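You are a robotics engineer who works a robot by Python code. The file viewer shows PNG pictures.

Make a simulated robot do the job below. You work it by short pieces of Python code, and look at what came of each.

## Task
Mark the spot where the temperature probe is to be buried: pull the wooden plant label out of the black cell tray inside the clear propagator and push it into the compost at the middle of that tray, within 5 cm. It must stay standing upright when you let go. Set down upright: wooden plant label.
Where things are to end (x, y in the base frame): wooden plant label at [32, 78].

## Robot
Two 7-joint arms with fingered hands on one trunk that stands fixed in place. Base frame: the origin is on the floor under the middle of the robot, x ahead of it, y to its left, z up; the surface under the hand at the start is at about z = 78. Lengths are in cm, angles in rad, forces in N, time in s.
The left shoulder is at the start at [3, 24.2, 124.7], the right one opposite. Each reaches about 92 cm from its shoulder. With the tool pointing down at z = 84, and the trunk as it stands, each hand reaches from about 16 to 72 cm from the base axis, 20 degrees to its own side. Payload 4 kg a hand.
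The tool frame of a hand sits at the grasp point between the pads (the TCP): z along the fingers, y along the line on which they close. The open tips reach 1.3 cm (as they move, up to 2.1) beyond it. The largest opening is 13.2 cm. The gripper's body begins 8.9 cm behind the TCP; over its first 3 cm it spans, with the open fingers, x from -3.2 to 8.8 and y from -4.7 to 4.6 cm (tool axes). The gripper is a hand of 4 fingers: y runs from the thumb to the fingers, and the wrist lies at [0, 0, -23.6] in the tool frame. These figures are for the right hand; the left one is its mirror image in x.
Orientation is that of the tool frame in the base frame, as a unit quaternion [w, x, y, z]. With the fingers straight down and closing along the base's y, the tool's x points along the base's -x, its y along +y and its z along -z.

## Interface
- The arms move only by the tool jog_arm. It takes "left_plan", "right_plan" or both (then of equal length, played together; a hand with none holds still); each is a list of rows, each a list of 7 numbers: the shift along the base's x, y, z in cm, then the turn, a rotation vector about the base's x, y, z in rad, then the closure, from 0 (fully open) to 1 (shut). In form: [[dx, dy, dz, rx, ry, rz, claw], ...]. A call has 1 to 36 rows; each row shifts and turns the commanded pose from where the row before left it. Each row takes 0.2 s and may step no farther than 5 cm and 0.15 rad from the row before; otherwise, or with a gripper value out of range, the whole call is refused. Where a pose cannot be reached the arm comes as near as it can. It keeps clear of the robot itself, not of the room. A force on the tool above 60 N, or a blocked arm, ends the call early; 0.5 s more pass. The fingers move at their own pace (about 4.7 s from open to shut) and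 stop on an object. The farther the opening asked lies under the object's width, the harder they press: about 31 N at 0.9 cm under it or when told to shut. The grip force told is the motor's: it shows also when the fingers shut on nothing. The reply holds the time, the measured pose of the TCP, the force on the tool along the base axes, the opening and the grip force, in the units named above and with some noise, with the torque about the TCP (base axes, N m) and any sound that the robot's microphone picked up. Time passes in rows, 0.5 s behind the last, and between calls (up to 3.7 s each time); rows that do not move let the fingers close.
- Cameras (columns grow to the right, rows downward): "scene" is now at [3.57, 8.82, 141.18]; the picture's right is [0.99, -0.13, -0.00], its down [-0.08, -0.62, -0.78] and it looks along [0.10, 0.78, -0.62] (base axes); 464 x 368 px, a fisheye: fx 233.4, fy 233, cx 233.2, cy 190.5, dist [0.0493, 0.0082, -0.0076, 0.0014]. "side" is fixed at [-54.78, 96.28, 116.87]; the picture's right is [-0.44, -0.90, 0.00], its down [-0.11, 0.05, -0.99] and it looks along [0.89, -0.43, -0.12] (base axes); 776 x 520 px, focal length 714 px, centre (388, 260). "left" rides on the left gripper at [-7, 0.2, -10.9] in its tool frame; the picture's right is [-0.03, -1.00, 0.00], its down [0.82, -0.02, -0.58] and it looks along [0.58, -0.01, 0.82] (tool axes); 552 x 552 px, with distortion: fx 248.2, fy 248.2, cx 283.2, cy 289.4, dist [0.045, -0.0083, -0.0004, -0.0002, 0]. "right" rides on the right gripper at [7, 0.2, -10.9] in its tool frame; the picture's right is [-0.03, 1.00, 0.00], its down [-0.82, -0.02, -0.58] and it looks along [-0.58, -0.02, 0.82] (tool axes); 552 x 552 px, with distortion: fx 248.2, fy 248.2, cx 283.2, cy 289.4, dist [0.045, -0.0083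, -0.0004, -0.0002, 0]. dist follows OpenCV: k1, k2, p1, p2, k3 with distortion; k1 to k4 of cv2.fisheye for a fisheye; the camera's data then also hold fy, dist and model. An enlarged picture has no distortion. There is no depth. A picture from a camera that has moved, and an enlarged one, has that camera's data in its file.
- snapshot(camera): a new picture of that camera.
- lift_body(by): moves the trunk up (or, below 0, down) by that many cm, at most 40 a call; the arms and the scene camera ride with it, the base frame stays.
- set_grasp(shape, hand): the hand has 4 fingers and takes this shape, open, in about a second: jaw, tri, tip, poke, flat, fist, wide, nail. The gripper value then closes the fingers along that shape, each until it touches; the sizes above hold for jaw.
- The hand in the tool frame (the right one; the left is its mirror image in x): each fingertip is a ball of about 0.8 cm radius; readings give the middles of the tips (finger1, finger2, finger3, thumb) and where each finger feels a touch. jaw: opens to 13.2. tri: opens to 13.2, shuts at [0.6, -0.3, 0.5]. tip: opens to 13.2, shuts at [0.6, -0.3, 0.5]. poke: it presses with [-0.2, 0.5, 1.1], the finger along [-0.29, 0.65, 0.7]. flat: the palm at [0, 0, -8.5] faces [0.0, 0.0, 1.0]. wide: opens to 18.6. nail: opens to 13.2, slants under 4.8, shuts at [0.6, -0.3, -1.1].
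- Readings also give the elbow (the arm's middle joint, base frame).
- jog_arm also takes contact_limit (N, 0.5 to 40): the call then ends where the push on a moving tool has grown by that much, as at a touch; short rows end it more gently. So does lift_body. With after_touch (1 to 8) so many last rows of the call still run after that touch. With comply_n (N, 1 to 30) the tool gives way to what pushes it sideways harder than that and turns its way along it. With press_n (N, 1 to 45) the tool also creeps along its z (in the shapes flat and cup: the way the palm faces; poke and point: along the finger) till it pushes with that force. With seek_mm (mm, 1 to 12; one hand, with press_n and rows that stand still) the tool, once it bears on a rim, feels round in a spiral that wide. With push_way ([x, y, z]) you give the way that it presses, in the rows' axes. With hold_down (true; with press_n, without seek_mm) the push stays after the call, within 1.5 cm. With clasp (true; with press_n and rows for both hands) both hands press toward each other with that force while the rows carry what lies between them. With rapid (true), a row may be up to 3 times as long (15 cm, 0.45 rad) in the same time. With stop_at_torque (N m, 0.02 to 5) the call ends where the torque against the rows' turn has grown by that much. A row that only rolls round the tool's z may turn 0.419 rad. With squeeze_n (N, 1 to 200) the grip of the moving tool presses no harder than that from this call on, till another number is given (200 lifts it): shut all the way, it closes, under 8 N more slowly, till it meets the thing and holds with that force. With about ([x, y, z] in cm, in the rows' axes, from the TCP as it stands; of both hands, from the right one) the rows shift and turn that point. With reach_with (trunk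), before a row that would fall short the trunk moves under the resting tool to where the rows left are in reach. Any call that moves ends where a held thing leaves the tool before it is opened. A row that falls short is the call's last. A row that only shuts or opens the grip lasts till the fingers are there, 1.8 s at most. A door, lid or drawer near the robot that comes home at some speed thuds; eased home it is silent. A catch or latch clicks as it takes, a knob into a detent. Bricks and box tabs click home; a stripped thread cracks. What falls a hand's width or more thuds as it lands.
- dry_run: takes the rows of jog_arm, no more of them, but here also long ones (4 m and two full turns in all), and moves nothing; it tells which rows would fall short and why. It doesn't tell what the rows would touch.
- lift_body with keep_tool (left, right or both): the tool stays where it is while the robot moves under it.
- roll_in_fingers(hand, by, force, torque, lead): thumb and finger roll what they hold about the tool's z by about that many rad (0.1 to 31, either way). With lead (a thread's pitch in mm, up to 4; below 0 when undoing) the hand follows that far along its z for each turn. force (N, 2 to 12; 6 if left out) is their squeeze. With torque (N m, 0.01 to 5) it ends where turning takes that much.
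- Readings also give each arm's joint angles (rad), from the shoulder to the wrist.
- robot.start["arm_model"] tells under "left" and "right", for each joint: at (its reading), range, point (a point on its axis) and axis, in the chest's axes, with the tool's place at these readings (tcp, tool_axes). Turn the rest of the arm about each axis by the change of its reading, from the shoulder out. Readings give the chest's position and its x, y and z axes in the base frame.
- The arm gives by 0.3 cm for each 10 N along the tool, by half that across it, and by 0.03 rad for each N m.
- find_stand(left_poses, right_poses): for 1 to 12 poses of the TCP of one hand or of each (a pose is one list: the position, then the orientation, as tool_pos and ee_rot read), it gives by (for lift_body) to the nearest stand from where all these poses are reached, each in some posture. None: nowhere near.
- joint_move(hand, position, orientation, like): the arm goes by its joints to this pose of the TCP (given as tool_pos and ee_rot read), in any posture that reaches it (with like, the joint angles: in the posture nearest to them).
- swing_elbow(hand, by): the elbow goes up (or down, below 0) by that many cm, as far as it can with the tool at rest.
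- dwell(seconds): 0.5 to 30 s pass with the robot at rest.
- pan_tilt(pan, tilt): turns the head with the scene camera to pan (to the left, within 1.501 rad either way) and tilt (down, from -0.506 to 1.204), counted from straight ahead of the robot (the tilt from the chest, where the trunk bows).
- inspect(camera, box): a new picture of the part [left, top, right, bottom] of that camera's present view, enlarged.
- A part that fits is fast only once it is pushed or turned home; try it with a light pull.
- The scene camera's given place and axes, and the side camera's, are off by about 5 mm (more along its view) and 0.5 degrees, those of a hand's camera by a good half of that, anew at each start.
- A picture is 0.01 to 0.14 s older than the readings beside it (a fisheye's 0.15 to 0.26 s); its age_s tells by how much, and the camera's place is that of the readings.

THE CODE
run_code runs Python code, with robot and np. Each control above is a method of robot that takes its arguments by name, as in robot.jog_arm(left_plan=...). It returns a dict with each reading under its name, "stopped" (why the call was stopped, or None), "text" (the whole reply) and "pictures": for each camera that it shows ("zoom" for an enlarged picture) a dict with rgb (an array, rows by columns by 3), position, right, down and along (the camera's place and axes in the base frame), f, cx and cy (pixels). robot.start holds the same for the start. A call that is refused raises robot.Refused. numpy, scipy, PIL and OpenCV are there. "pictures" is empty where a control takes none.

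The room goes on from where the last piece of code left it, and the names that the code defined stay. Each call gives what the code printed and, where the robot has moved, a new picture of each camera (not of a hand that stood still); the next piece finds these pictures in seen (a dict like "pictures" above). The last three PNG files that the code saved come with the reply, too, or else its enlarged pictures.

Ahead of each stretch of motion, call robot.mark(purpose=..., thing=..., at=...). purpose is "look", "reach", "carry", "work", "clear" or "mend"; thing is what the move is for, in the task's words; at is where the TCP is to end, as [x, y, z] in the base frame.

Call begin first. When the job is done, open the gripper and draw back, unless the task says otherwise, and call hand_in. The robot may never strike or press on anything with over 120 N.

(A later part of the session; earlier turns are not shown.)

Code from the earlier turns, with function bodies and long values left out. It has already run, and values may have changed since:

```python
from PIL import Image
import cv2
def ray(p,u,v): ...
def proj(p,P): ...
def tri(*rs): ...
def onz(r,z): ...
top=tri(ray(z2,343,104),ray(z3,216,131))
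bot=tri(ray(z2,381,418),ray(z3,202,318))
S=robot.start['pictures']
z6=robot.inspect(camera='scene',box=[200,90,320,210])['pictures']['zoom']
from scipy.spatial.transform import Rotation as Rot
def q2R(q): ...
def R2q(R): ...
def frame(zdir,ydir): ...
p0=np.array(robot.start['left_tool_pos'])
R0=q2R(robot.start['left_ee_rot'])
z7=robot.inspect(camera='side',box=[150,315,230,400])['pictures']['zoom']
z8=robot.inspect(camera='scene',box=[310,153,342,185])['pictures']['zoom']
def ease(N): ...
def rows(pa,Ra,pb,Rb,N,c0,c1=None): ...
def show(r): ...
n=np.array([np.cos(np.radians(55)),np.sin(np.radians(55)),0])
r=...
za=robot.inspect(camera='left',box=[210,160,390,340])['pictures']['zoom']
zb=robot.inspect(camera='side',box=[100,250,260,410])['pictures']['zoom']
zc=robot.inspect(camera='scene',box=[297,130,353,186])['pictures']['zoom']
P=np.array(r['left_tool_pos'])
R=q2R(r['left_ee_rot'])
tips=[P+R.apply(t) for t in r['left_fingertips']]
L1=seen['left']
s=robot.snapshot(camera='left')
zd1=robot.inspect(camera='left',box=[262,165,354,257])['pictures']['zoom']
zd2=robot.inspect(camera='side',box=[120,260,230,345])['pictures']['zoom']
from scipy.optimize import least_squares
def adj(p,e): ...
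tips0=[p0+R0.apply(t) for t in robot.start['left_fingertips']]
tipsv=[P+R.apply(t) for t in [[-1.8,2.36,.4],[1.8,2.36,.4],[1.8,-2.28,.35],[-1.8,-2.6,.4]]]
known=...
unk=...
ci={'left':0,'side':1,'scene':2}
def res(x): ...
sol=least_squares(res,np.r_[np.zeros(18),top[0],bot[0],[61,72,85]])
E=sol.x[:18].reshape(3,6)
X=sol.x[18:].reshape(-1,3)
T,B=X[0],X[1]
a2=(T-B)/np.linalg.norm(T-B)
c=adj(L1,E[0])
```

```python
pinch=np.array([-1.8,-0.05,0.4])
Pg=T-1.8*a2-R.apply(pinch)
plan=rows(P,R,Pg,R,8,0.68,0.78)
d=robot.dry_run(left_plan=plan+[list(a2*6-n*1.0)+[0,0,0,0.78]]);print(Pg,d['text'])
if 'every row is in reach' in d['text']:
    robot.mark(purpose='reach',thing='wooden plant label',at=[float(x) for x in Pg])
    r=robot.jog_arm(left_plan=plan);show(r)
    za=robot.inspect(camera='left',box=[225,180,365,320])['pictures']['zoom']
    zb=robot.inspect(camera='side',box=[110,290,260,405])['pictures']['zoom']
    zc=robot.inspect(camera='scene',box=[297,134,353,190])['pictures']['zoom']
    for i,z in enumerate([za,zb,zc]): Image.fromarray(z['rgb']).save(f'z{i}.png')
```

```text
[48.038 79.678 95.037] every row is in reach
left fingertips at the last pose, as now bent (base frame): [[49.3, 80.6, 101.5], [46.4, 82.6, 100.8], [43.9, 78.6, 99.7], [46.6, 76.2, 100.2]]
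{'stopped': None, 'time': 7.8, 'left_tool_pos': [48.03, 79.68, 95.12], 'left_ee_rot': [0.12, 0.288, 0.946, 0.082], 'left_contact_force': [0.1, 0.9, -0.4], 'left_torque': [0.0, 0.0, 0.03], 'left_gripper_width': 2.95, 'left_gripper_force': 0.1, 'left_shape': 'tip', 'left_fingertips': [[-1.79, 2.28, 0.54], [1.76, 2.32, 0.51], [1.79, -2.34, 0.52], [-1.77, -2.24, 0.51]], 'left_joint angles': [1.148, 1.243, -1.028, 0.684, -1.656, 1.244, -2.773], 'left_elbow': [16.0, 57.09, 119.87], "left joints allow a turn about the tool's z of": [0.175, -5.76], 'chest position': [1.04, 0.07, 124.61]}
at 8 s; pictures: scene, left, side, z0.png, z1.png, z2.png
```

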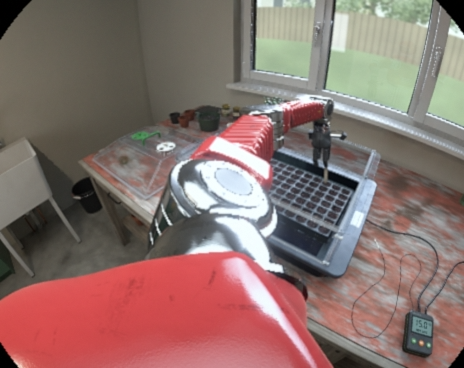

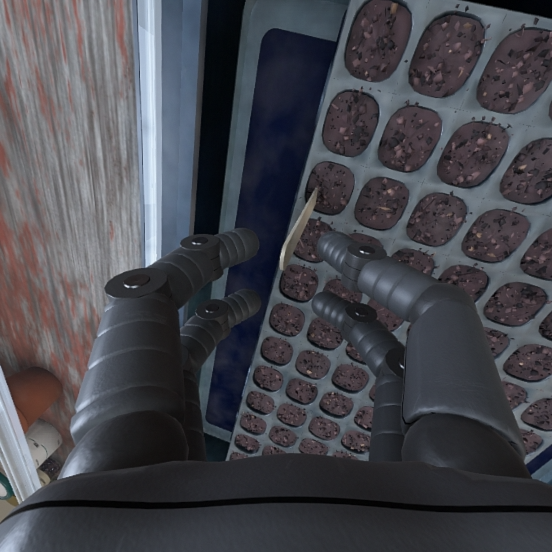

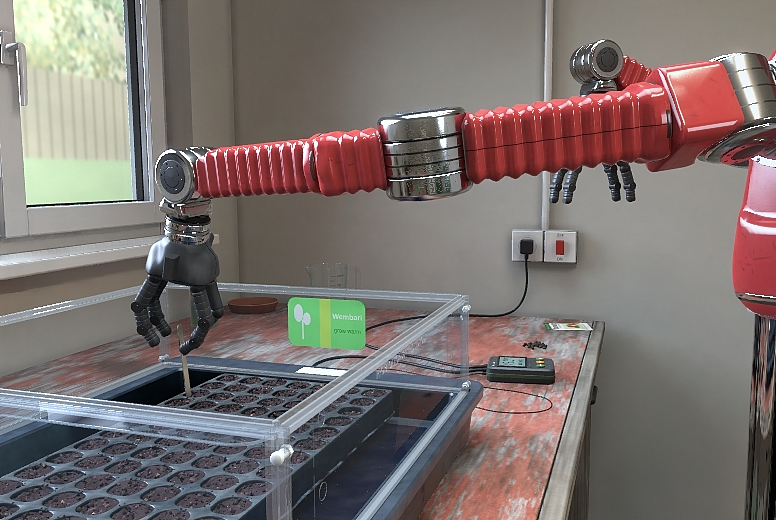

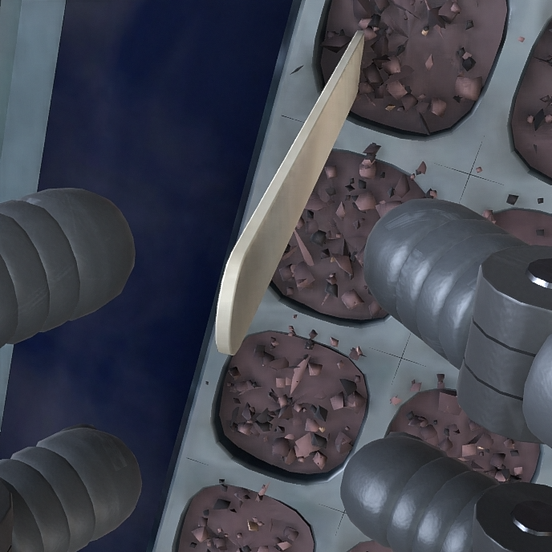

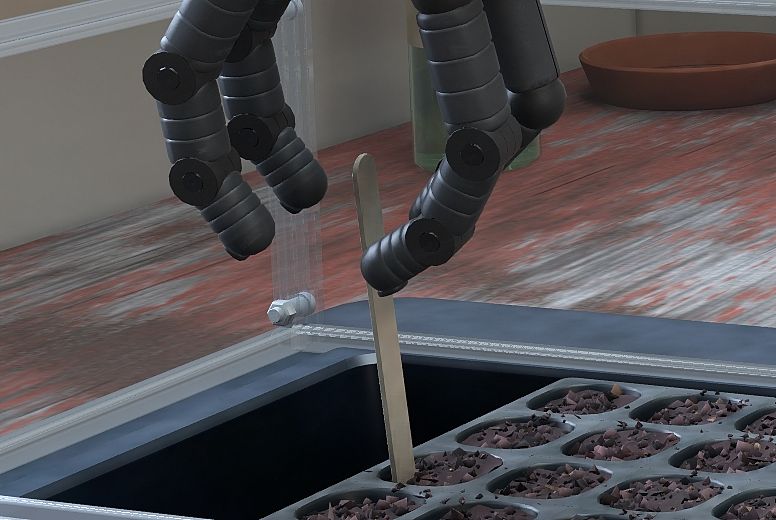

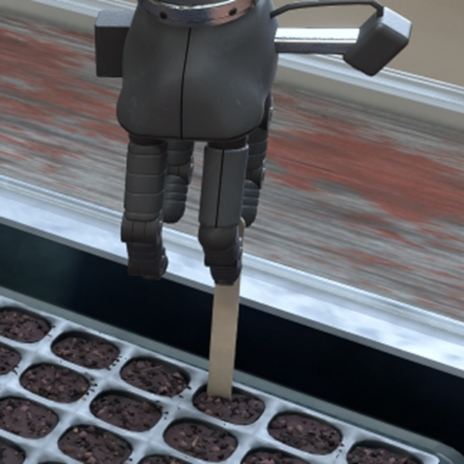

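```python
def look3(bl=[225,180,365,320],bs=[110,290,260,405],bc=[297,134,353,190]):
    global za,zb,zc
    za=robot.inspect(camera='left',box=bl)['pictures']['zoom']
    zb=robot.inspect(camera='side',box=bs)['pictures']['zoom']
    zc=robot.inspect(camera='scene',box=bc)['pictures']['zoom']
    for i,z in enumerate([za,zb,zc]): Image.fromarray(z['rgb']).save(f'z{i}.png')
r=robot.jog_arm(left_plan=[[0,0,0,0,0,0,1.0]],squeeze_n=16);print(r['text'])
look3()
```

```text
time: 9.5
left_tool_pos: [48.0, 79.71, 95.14]
left_ee_rot: [0.12, 0.288, 0.946, 0.082]
left_contact_force: [0.8, -0.3, -0.3]
left_mean force: [-0.16, 0.07, 0.0]
left_torque: [-0.04, 0.0, -0.01]
left_gripper_width: 0.02
left_gripper_force: 16.1
left_shape: tip
left_fingertips: [[-1.82, 0.61, 0.43], [1.77, 0.5, 0.54], [1.77, -0.45, 0.51], [-1.69, -0.7, 0.47]]
left_touch: [[-1.79, 0.07, 0.41], -, -, [-1.9, -0.16, 0.6]]
left_joint angles: [1.148, 1.243, -1.028, 0.682, -1.655, 1.244, -2.773]
left_elbow: [16.0, 57.09, 119.87]
right_tool_pos: [46.85, 5.05, 113.67]
right_ee_rot: [0.0, -0.001, 1.0, -0.001]
right_contact_force: [-0.1, -0.2, -0.3]
right_mean force: [0.0, -0.03, -0.14]
right_torque: [0.04, 0.01, 0.0]
right_gripper_width: 13.19
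right_gripper_force: 0.0
right_shape: jaw
right_fingertips: [[1.79, 7.41, 0.51], [-1.85, 7.36, 0.52], [-1.82, -7.42, 0.46], [1.73, -7.48, 0.49]]
right_joint angles: [1.564, 0.068, -1.145, 1.491, 1.487, -1.988, -0.176]
right_elbow: [38.53, -23.63, 124.27]
left joints allow a turn about the tool's z of: [0.175, -5.76]
trunk travel left (down, up): [-47.3, 28.3]
chest position: [1.05, 0.07, 124.61]
chest axes: [[0.9993, 0.0, -0.0383], [0.0, 1.0, -0.0001], [0.0383, 0.0001, 0.9993]]
head pan, tilt: [1.443, 0.672]
at 9 s; pictures: scene, left, side, z0.png, z1.png, z2.png
```

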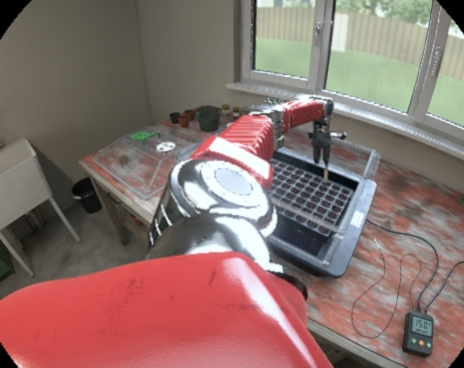

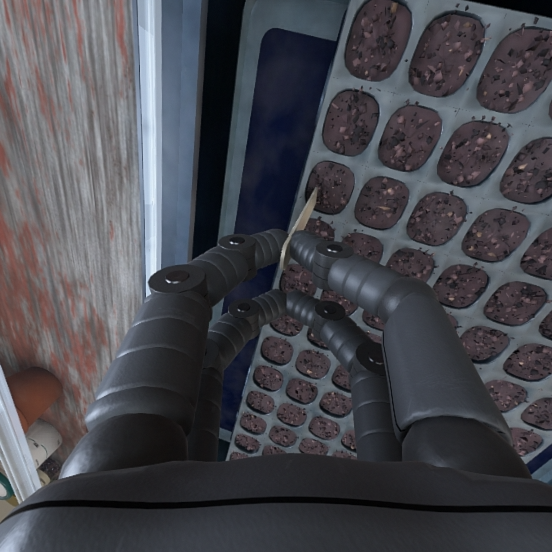

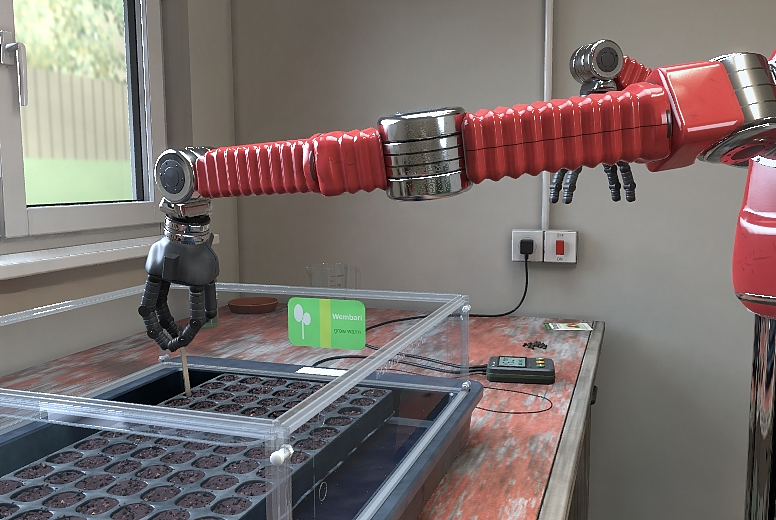

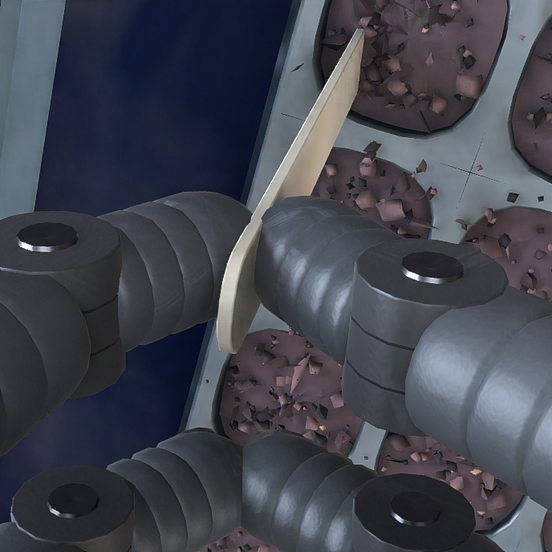

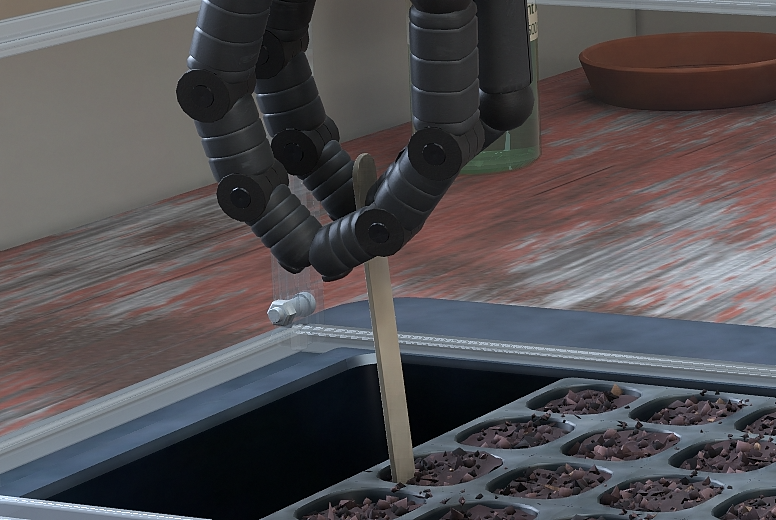

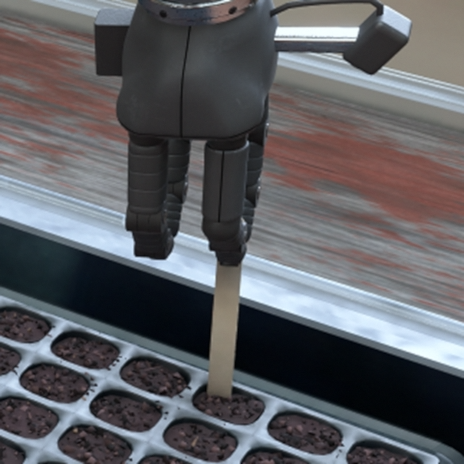

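```python
P=np.array(r['left_tool_pos']);R=q2R(r['left_ee_rot'])
Pup=P+a2*7.5-n*0.3
plan=rows(P,R,Pup,R,10,1.0)
print(robot.dry_run(left_plan=plan)['text'])
robot.mark(purpose='work',thing='wooden plant label',at=[float(x) for x in Pup])
r=robot.jog_arm(left_plan=plan,contact_limit=15);show(r);print([l for l in r['text'].split('\n') if not l.startswith(('left','right','chest'))])
look3(bs=[100,270,260,410])
```

```text
every row is in reach
left fingertips at the last pose, as now bent (base frame): [[48.5, 79.7, 102.4], [45.6, 81.7, 101.7], [45.0, 80.9, 101.5], [47.8, 78.7, 102.1]]
{'stopped': None, 'time': 13.0, 'left_tool_pos': [46.75, 80.17, 102.43], 'left_ee_rot': [0.12, 0.288, 0.946, 0.082], 'left_contact_force': [-0.1, 0.2, 0.2], 'left_torque': [0.01, -0.02, 0.03], 'left_gripper_width': 0.02, 'left_gripper_force': 16.0, 'left_shape': 'tip', 'left_fingertips': [[-1.82, 0.61, 0.43], [1.77, 0.5, 0.54], [1.77, -0.45, 0.51], [-1.83, -0.66, 0.56]], 'left_touch': [[-1.79, 0.04, 0.46], None, None, [-1.82, -0.12, 0.49]], 'left_joint angles': [1.281, 1.304, -1.007, 0.756, -1.73, 1.396, -2.751], 'left_elbow': [14.92, 57.63, 122.44], "left joints allow a turn about the tool's z of": [0.175, -5.76], 'chest position': [1.05, 0.07, 124.61]}
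['time: 13.0', 'trunk travel left (down, up): [-47.3, 28.3]', 'head pan, tilt: [1.443, 0.672]']
at 13 s; pictures: scene, left, side, z0.png, z1.png, z2.png
```

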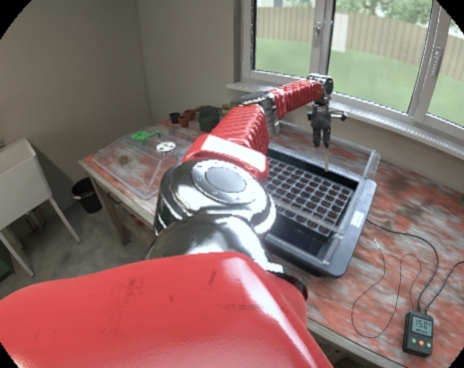

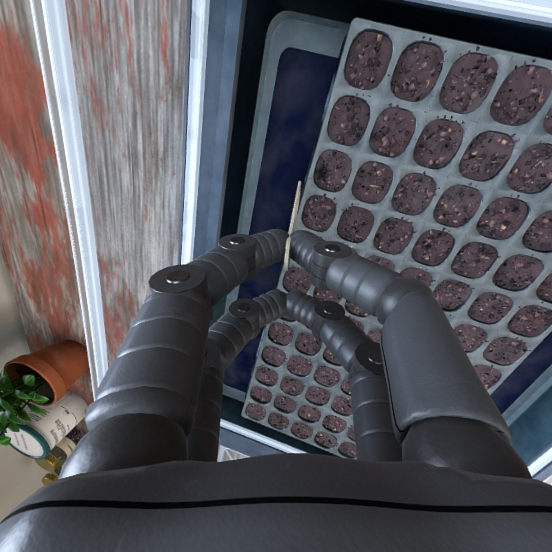

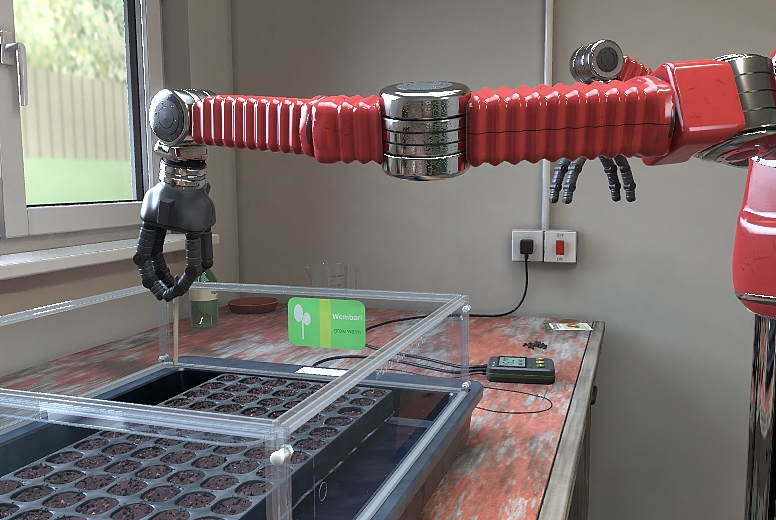

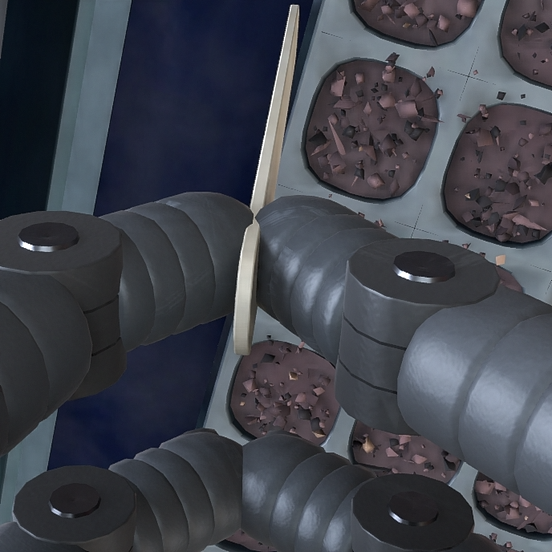

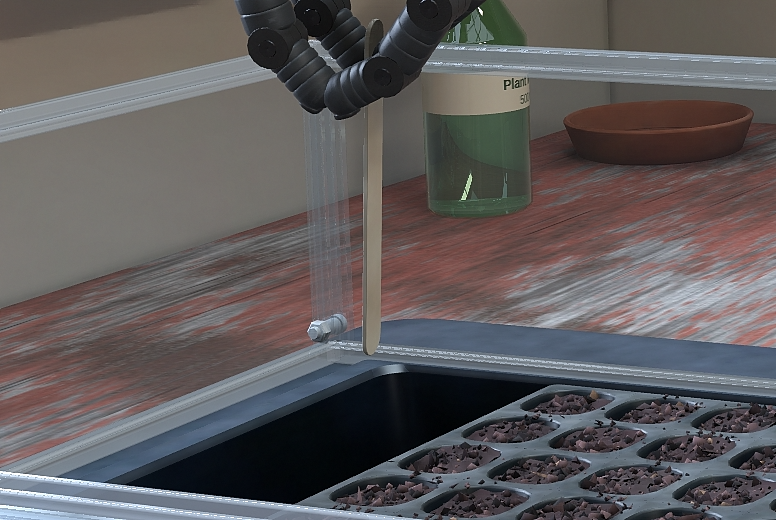

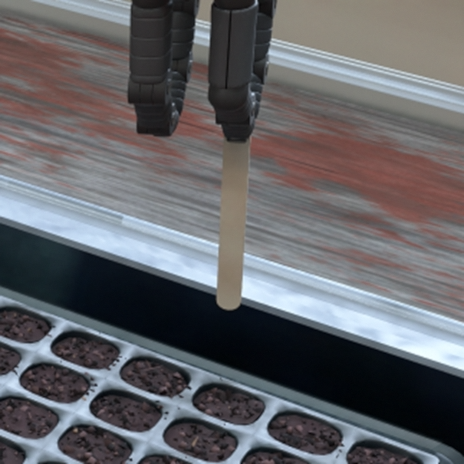

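```python
P=np.array(r['left_tool_pos']);R=q2R(r['left_ee_rot'])
A=lambda z,c:adj(z,E[ci[c]])
Bt=tri(ray(A(za,'left'),294,16),ray(A(zb,'side'),371,355),ray(A(zc,'scene'),228,310))
Tt=tri(ray(A(za,'left'),243,310),ray(A(zb,'side'),375,19))
print(Bt,Tt,np.linalg.norm(Bt[0]-Tt[0]))
bt=R.inv().apply(Bt[0]-P);tt=R.inv().apply(Tt[0]-P);print(bt,tt,(bt-tt)/np.linalg.norm(bt-tt))
# top view of the tray plane
def ortho(p,z,x0,x1,y0,y1,k):
    xs=np.arange(x0,x1,1/k);ys=np.arange(y1,y0,-1/k)
    XX,YY=np.meshgrid(xs,ys);d=np.stack([XX,YY,XX*0+z],-1)-p['position']
    c=np.stack([d@p['right'],d@p['down'],d@p['along']],-1).reshape(-1,1,3)
    K=np.array([[p['f'],0,p['cx']],[0,p.get('fy',p['f']),p['cy']],[0,0,1.]])
    uv=cv2.projectPoints(c,np.zeros(3),np.zeros(3),K,np.array(p.get('dist',np.zeros(5))))[0].reshape(XX.shape+(2,)).astype(np.float32)
    return cv2.remap(p['rgb'],uv[...,0],uv[...,1],cv2.INTER_CUBIC)
o=ortho(A(L1,'left'),85.9,0,70,45,115,10);cv2.circle(o,(320,370),4,(0,255,0),1);cv2.circle(o,(335,380),3,(255,0,0),1)
zs=robot.inspect(camera='scene',box=[235,130,365,260])['pictures']['zoom']
o2=ortho(A(zs,'scene'),85.9,0,70,45,115,10);cv2.circle(o2,(320,370),4,(0,255,0),1);cv2.circle(o2,(335,380),3,(255,0,0),1)
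zs2=robot.inspect(camera='side',box=[0,260,400,520])['pictures']['zoom']
o3=ortho(A(zs2,'side'),85.9,0,70,45,115,10);cv2.circle(o3,(320,370),4,(0,255,0),1);cv2.circle(o3,(335,380),3,(255,0,0),1)
for i,z in enumerate([o,o2,o3]): Image.fromarray(z).save(f'o{i}.png')
```

```text
(array([51.24 , 79.367, 90.213]), [0.09771207689658952, 0.042132498092993534, 0.1162935274111746]) (array([ 48.161,  79.164, 103.959]), [0.008161437392296193, 0.0081614373922773]) 14.088178152570425
[-1.87  -1.041 12.864] [-1.979  0.26  -1.163] [ 0.008 -0.092  0.996]
at 13 s; pictures: o0.png, o1.png, o2.png
```

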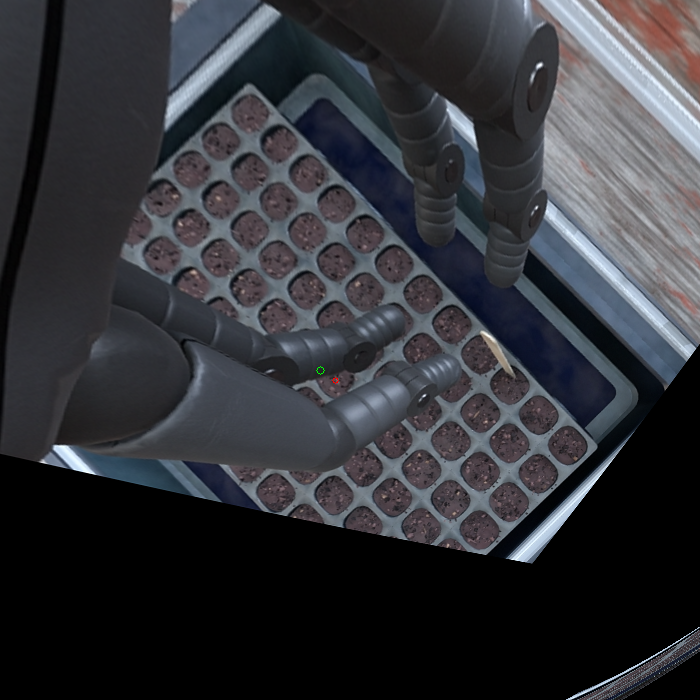

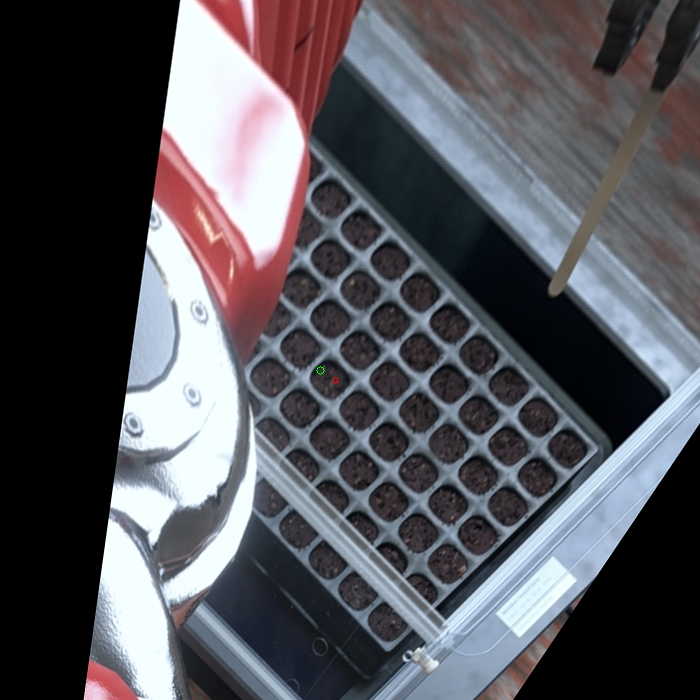

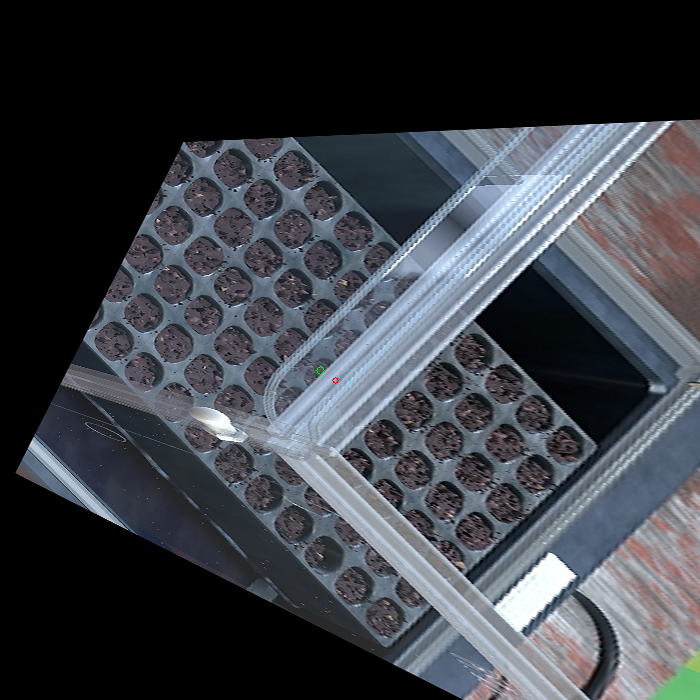

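```python
al=(bt-tt)/np.linalg.norm(bt-tt)
def align(R,al):
    w=R.apply(al);c=np.cross(w,[0,0,-1.]);s_=np.linalg.norm(c)
    return Rot.from_rotvec(c/s_*np.arcsin(s_))*R
Rt=align(R,al);cell=np.array([33.2,77.1,87.6])
Pt=cell-Rt.apply(bt)
plan=rows(P,R,Pt,Rt,13,1.0)
d=robot.dry_run(left_plan=plan+[[0,0,-5.5,0,0,0,1]]);print(Pt,d['text'])
if 'every row is in reach' in d['text']:
    robot.mark(purpose='carry',thing='wooden plant label',at=[float(x) for x in Pt])
    r=robot.jog_arm(left_plan=plan);show(r)
    look3(bl=[235,140,375,280],bs=[140,290,310,440],bc=[250,130,320,200])
```

```text
[ 31.488  78.086 100.49 ] every row is in reach
left fingertips at the last pose, as now bent (base frame): [[33.2, 77.6, 94.6], [30.2, 79.6, 94.5], [29.6, 78.7, 94.4], [32.5, 76.6, 94.5]]
{'stopped': None, 'time': 16.1, 'left_tool_pos': [31.42, 78.07, 100.46], 'left_ee_rot': [0.019, 0.294, 0.955, 0.043], 'left_contact_force': [-0.1, -0.8, -0.3], 'left_torque': [0.0, -0.03, -0.03], 'left_gripper_width': 0.02, 'left_gripper_force': 16.2, 'left_shape': 'tip', 'left_fingertips': [[-1.82, 0.61, 0.43], [1.77, 0.5, 0.54], [1.77, -0.45, 0.51], [-1.83, -0.66, 0.56]], 'left_touch': [[-1.81, 0.09, 0.46], None, None, [-1.79, -0.06, 0.47]], 'left_joint angles': [1.108, 1.71, -1.185, 1.258, -1.511, 1.4, -2.606], 'left_elbow': [2.08, 59.84, 126.41], "left joints allow a turn about the tool's z of": [0.349, -5.585], 'chest position': [0.97, 0.1, 124.51]}
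at 16 s; pictures: scene, left, side, z0.png, z1.png, z2.png
```

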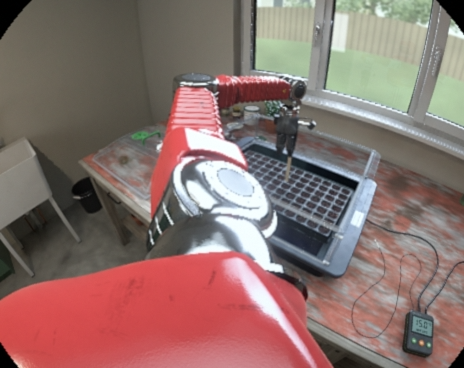

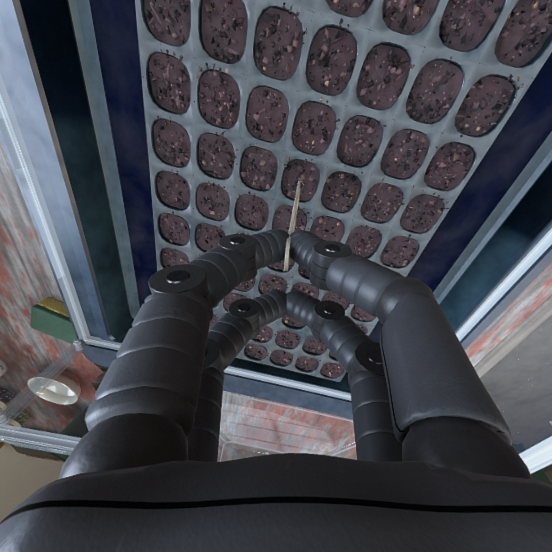

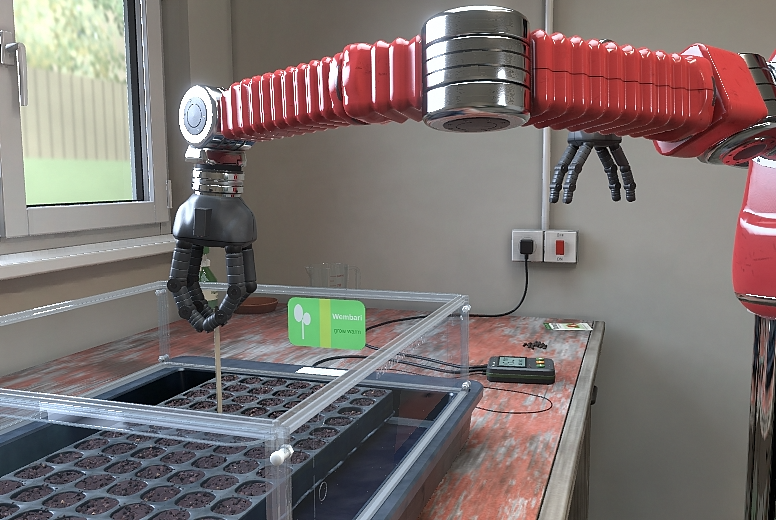

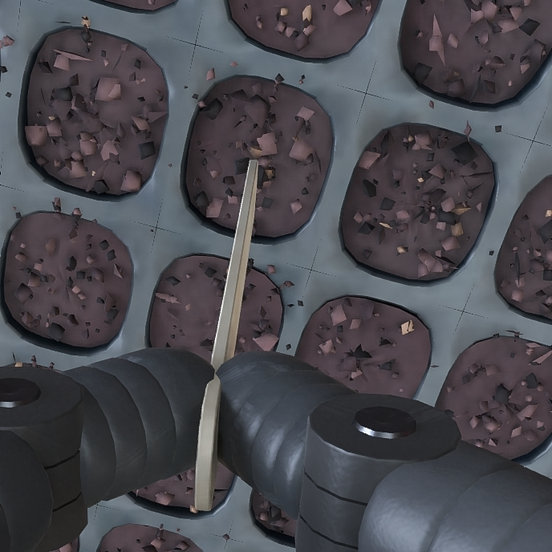

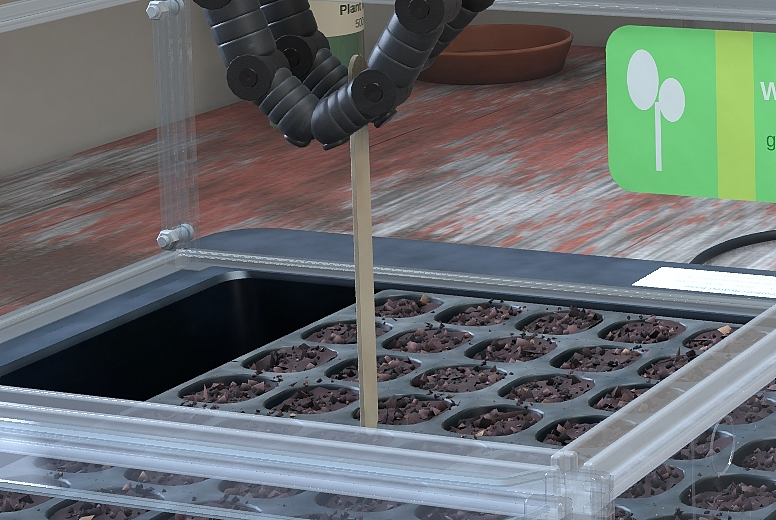

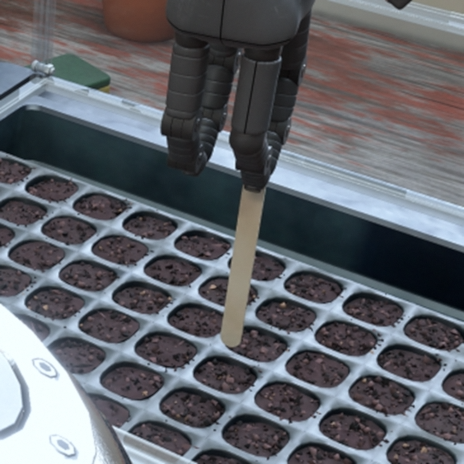

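```python
P=np.array(r['left_tool_pos']);R=q2R(r['left_ee_rot'])
tip=tri(ray(A(za,'left'),253,171),ray(A(zc,'scene'),230,348));print(tip,P+R.apply(bt))
cc=tri(ray(A(za,'left'),257,162),ray(A(zc,'scene'),225,375));print(cc,onz(ray(A(za,'left'),257,162),85.9))
def plane(z,c,a,b):
    v=np.cross(ray(A(z,c),*a)[1],ray(A(z,c),*b)[1]);return v/np.linalg.norm(v)
w=np.cross(plane(zb,'side',(359,140),(369,425)),plane(zc,'scene',(252,195),(231,338)));print(w/np.linalg.norm(w))
```

```text
(array([33.145, 77.079, 87.867]), [0.16268155007093868, 0.16268155007091706]) [33.175 77.073 87.576]
(array([33.039, 77.133, 85.772]), [0.06920867786741255, 0.06920867786741158]) [33.118 77.079 85.9  ]
[-0.017  0.003  1.   ]
at 16 s; pictures: none, as the robot has not moved
```

```python
Pin=P+np.array([0,0,-5.3])
robot.mark(purpose='work',thing='wooden plant label',at=[float(x) for x in Pin])
r=robot.jog_arm(left_plan=rows(P,R,Pin,R,12,1.0),contact_limit=9);show(r);print([l for l in r['text'].split('\n') if not l.startswith(('left','right','chest'))])
look3(bl=[235,140,375,280],bs=[140,310,310,460],bc=[250,135,320,205])
```

```text
{'stopped': None, 'time': 19.1, 'left_tool_pos': [31.34, 78.04, 95.32], 'left_ee_rot': [0.02, 0.294, 0.955, 0.043], 'left_contact_force': [0.1, 0.1, 1.6], 'left_torque': [-0.03, -0.01, -0.03], 'left_gripper_width': 0.02, 'left_gripper_force': 15.8, 'left_shape': 'tip', 'left_fingertips': [[-1.82, 0.61, 0.43], [1.77, 0.5, 0.54], [1.77, -0.45, 0.51], [-1.79, -0.55, 0.42]], 'left_touch': [[-1.82, 0.13, 0.51], None, None, [-1.84, -0.05, 0.48]], 'left_joint angles': [1.04, 1.688, -1.274, 1.243, -1.461, 1.251, -2.609], 'left_elbow': [2.36, 59.57, 126.03], "left joints allow a turn about the tool's z of": [0.349, -5.585], 'chest position': [0.95, 0.08, 124.51]}
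['time: 19.1', 'trunk travel left (down, up): [-47.3, 28.3]', 'head pan, tilt: [1.443, 0.672]']
at 19 s; pictures: scene, left, side, z0.png, z1.png, z2.png
```

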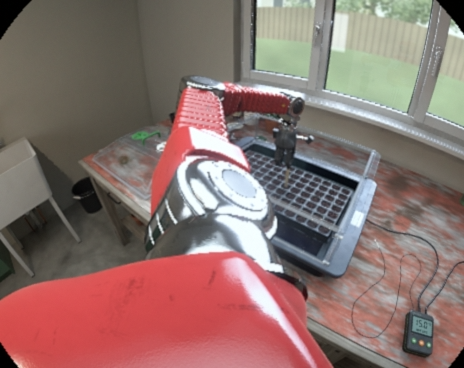

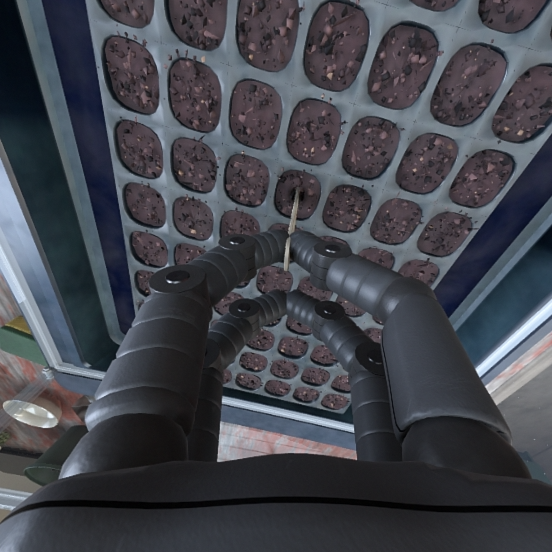

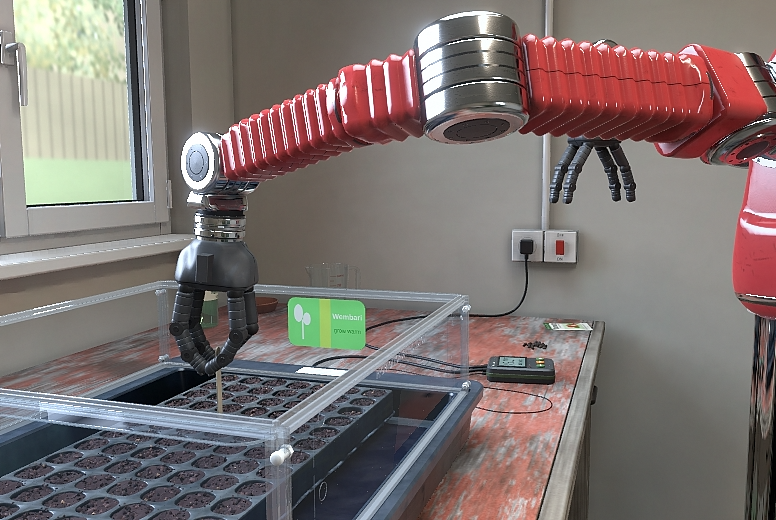

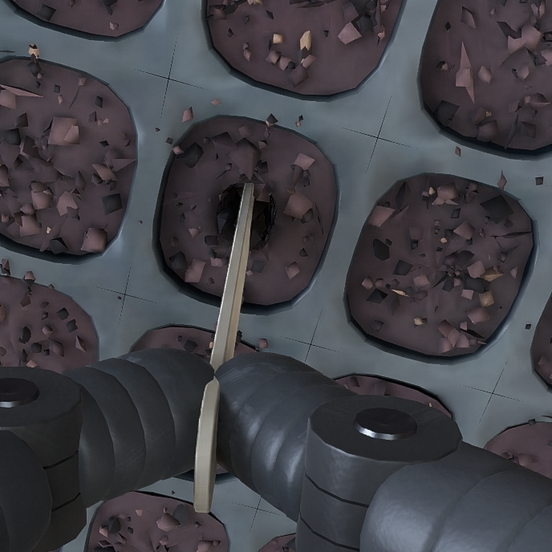

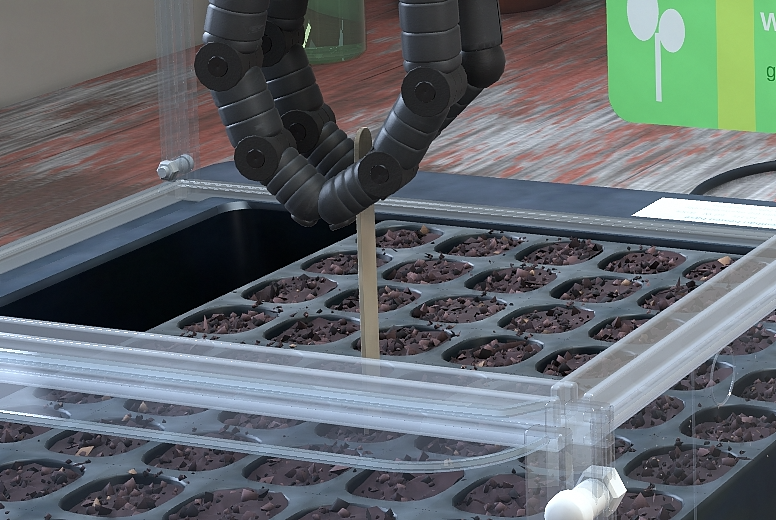

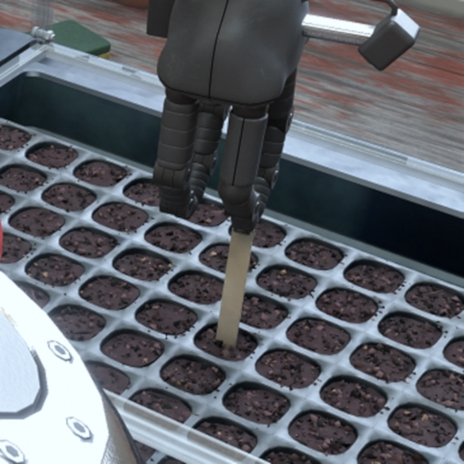

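```python
P=np.array(r['left_tool_pos']);R=q2R(r['left_ee_rot'])
Pout=P+np.array([-1.0,-1.5,15.0])
robot.mark(purpose='clear',thing='wooden plant label',at=[float(x) for x in Pout])
r=robot.jog_arm(left_plan=[[0,0,0,0,0,0,0.72]]);show(r)
look3(bl=[235,140,375,280],bs=[140,310,310,460],bc=[250,135,320,205])
```

```text
{'stopped': None, 'time': 20.7, 'left_tool_pos': [31.36, 77.97, 95.24], 'left_ee_rot': [0.019, 0.294, 0.955, 0.043], 'left_contact_force': [-0.1, -0.8, 0.7], 'left_mean force': [0.05, -0.15, 0.67], 'left_torque': [0.04, 0.01, 0.0], 'left_gripper_width': 3.75, 'left_gripper_force': 0.0, 'left_shape': 'tip', 'left_fingertips': [[-1.81, 2.69, 0.56], [1.77, 2.61, 0.49], [1.77, -2.54, 0.53], [-1.8, -2.54, 0.47]], 'left_joint angles': [1.04, 1.686, -1.274, 1.241, -1.461, 1.251, -2.609], 'left_elbow': [2.36, 59.57, 126.03], "left joints allow a turn about the tool's z of": [0.349, -5.585], 'chest position': [0.97, 0.1, 124.51]}
at 21 s; pictures: scene, left, side, z0.png, z1.png, z2.png
```

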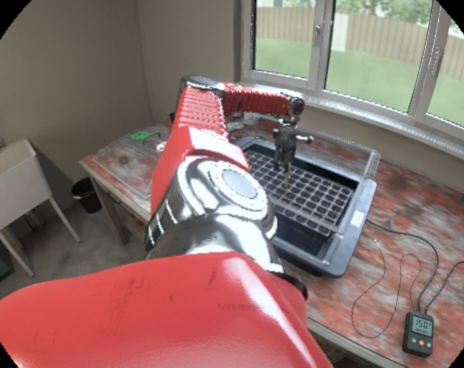

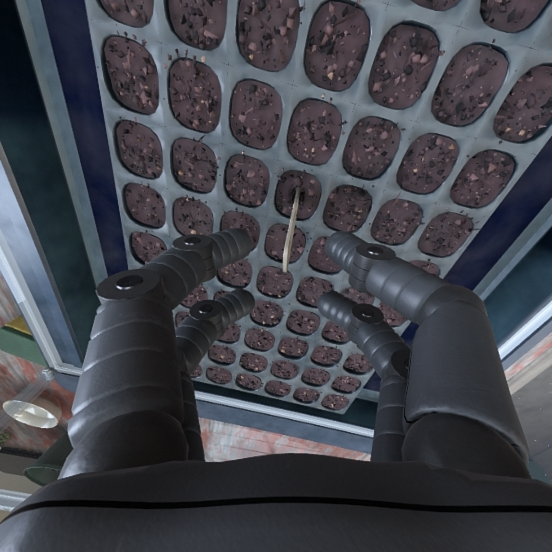

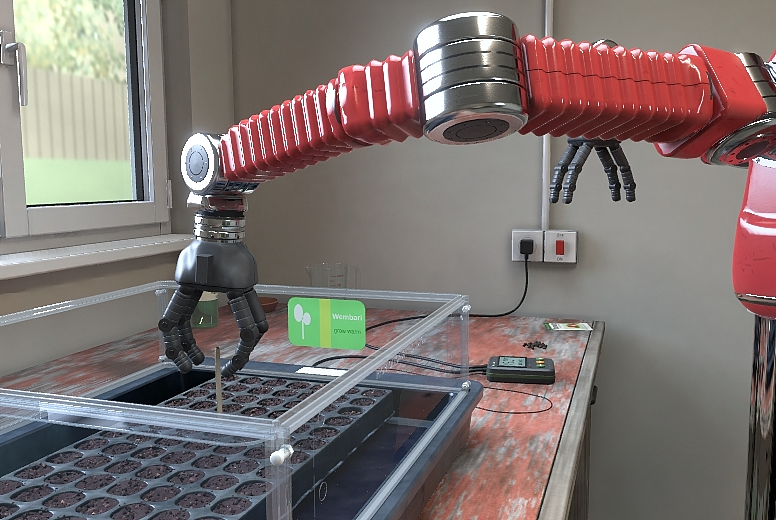

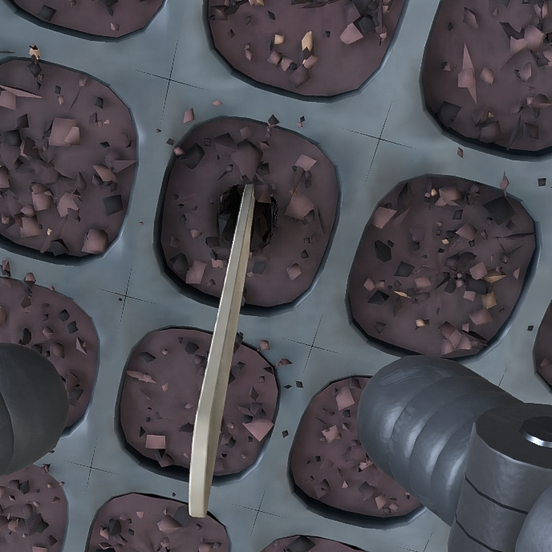

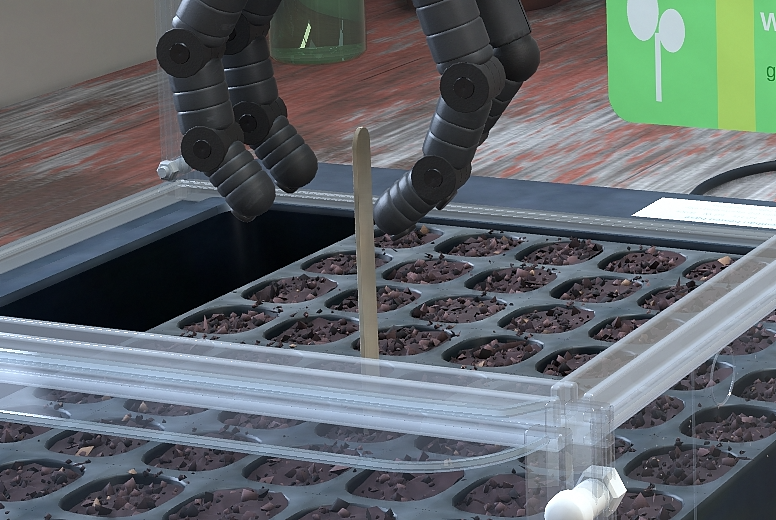

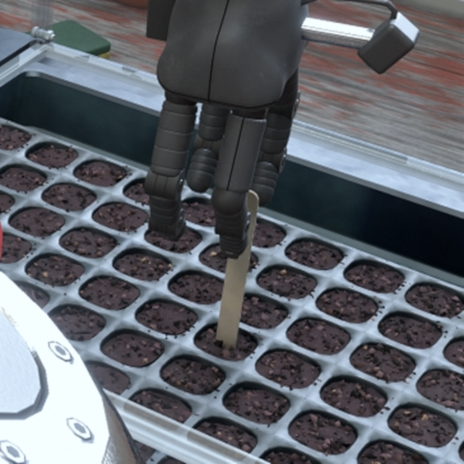

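```python
plan=rows(P,R,Pout,R,14,0.72,0.0)
for row in plan: row[6]=min(1.0,max(0.0,row[6]))
d=robot.dry_run(left_plan=plan);print(d['text'])
if 'every row is in reach' in d['text']:
    r=robot.jog_arm(left_plan=plan);show(r)
    look3(bl=[215,100,355,240],bs=[140,310,310,460],bc=[250,135,320,205])
```

```text
every row is in reach
left fingertips at the last pose, as now bent (base frame): [[33.3, 77.8, 109.9], [30.4, 79.8, 109.9], [27.4, 75.5, 109.4], [30.4, 73.5, 109.4]]
{'stopped': None, 'time': 24.0, 'left_tool_pos': [30.3, 76.77, 110.2], 'left_ee_rot': [0.019, 0.294, 0.955, 0.043], 'left_contact_force': [-0.5, -0.6, -0.1], 'left_torque': [-0.04, -0.01, 0.05], 'left_gripper_width': 9.95, 'left_gripper_force': 0.1, 'left_shape': 'tip', 'left_fingertips': [[-1.79, 6.04, 0.63], [1.8, 6.14, 0.49], [1.84, -6.1, 0.52], [-1.8, -6.13, 0.5]], 'left_joint angles': [1.196, 1.74, -0.984, 1.312, -1.592, 1.676, -2.58], 'left_elbow': [0.6, 59.68, 127.49], "left joints allow a turn about the tool's z of": [0.349, -5.585], 'chest position': [0.99, 0.02, 124.7]}
at 24 s; pictures: scene, left, side, z0.png, z1.png, z2.png
```

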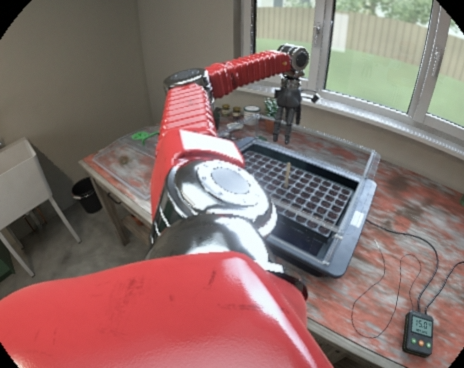

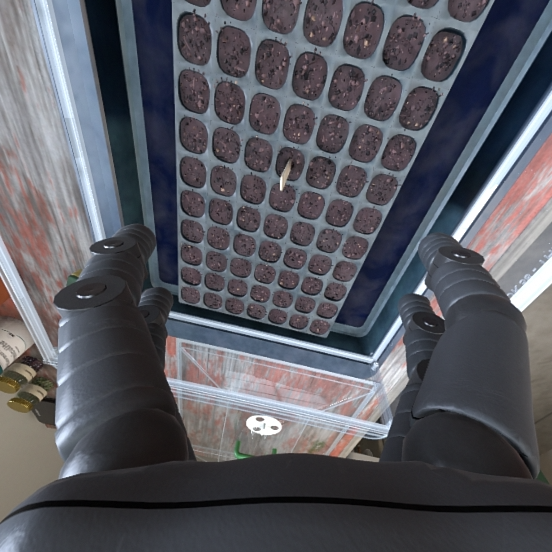

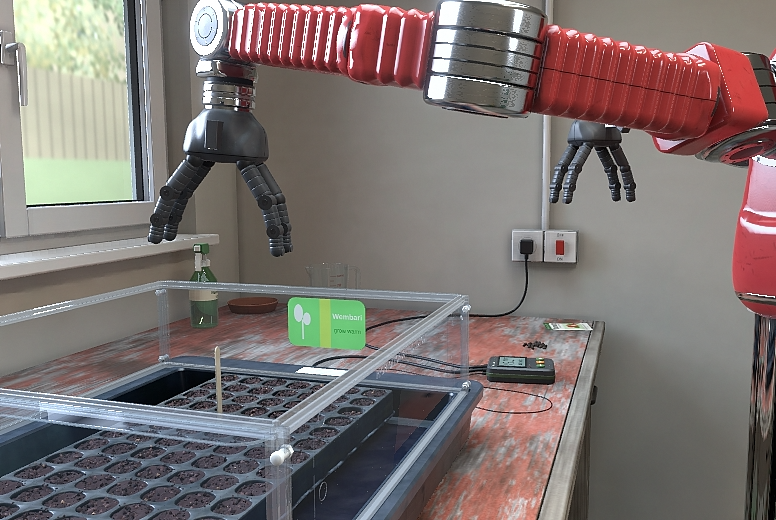

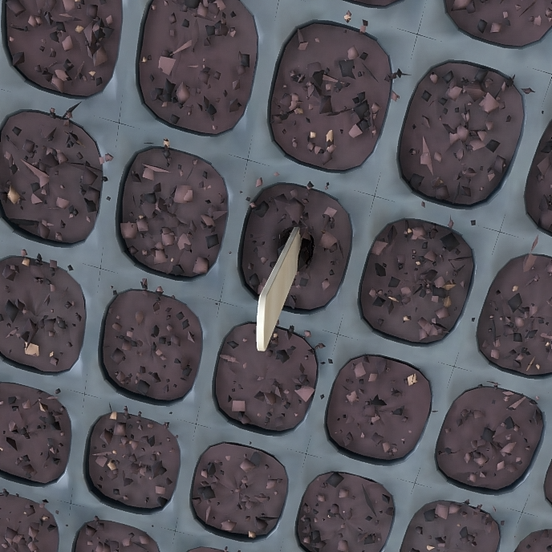

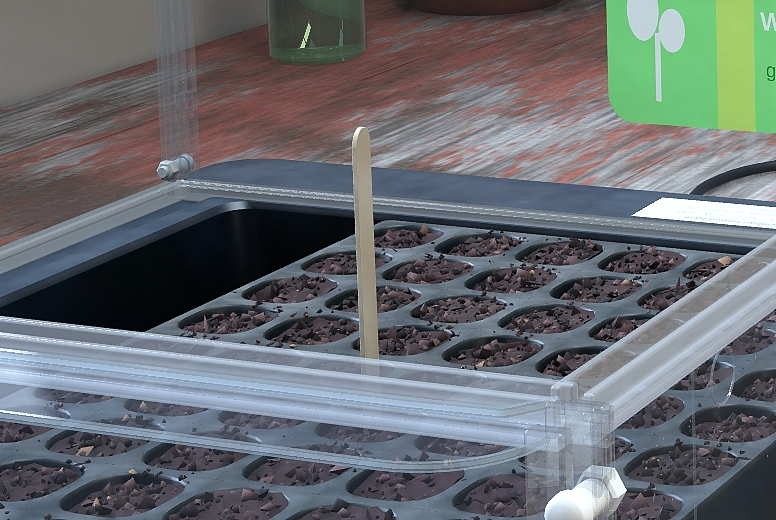

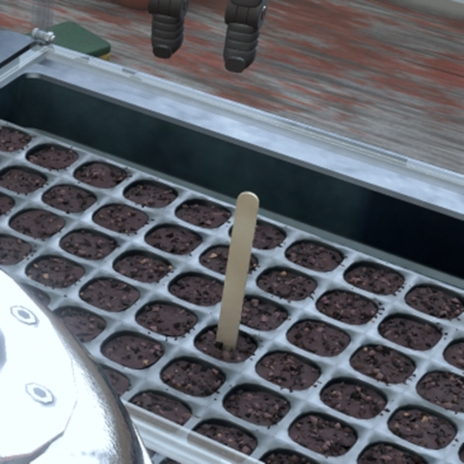

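```python
Tf=tri(ray(A(za,'left'),261,328),ray(A(zb,'side'),361,127),ray(A(zc,'scene'),248,193))
Bf=tri(ray(A(za,'left'),296,247),ray(A(zc,'scene'),226,345))
v=Tf[0]-Bf[0];print(Tf,Bf,np.degrees(np.arccos(v[2]/np.linalg.norm(v))),np.linalg.norm(Bf[0][:2]-[32,78]))
```

```text
(array([32.884, 77.146, 96.719]), [0.11674799139755915, 0.08936607131770244, 0.15481609271819927]) (array([33.076, 77.022, 85.753]), [0.13166719015991082, 0.1316671901599072]) 1.1962323685368679 1.4544395555007241
at 24 s; pictures: none, as the robot has not moved
```

Request:
hand_in()

```text
Handed in.
```

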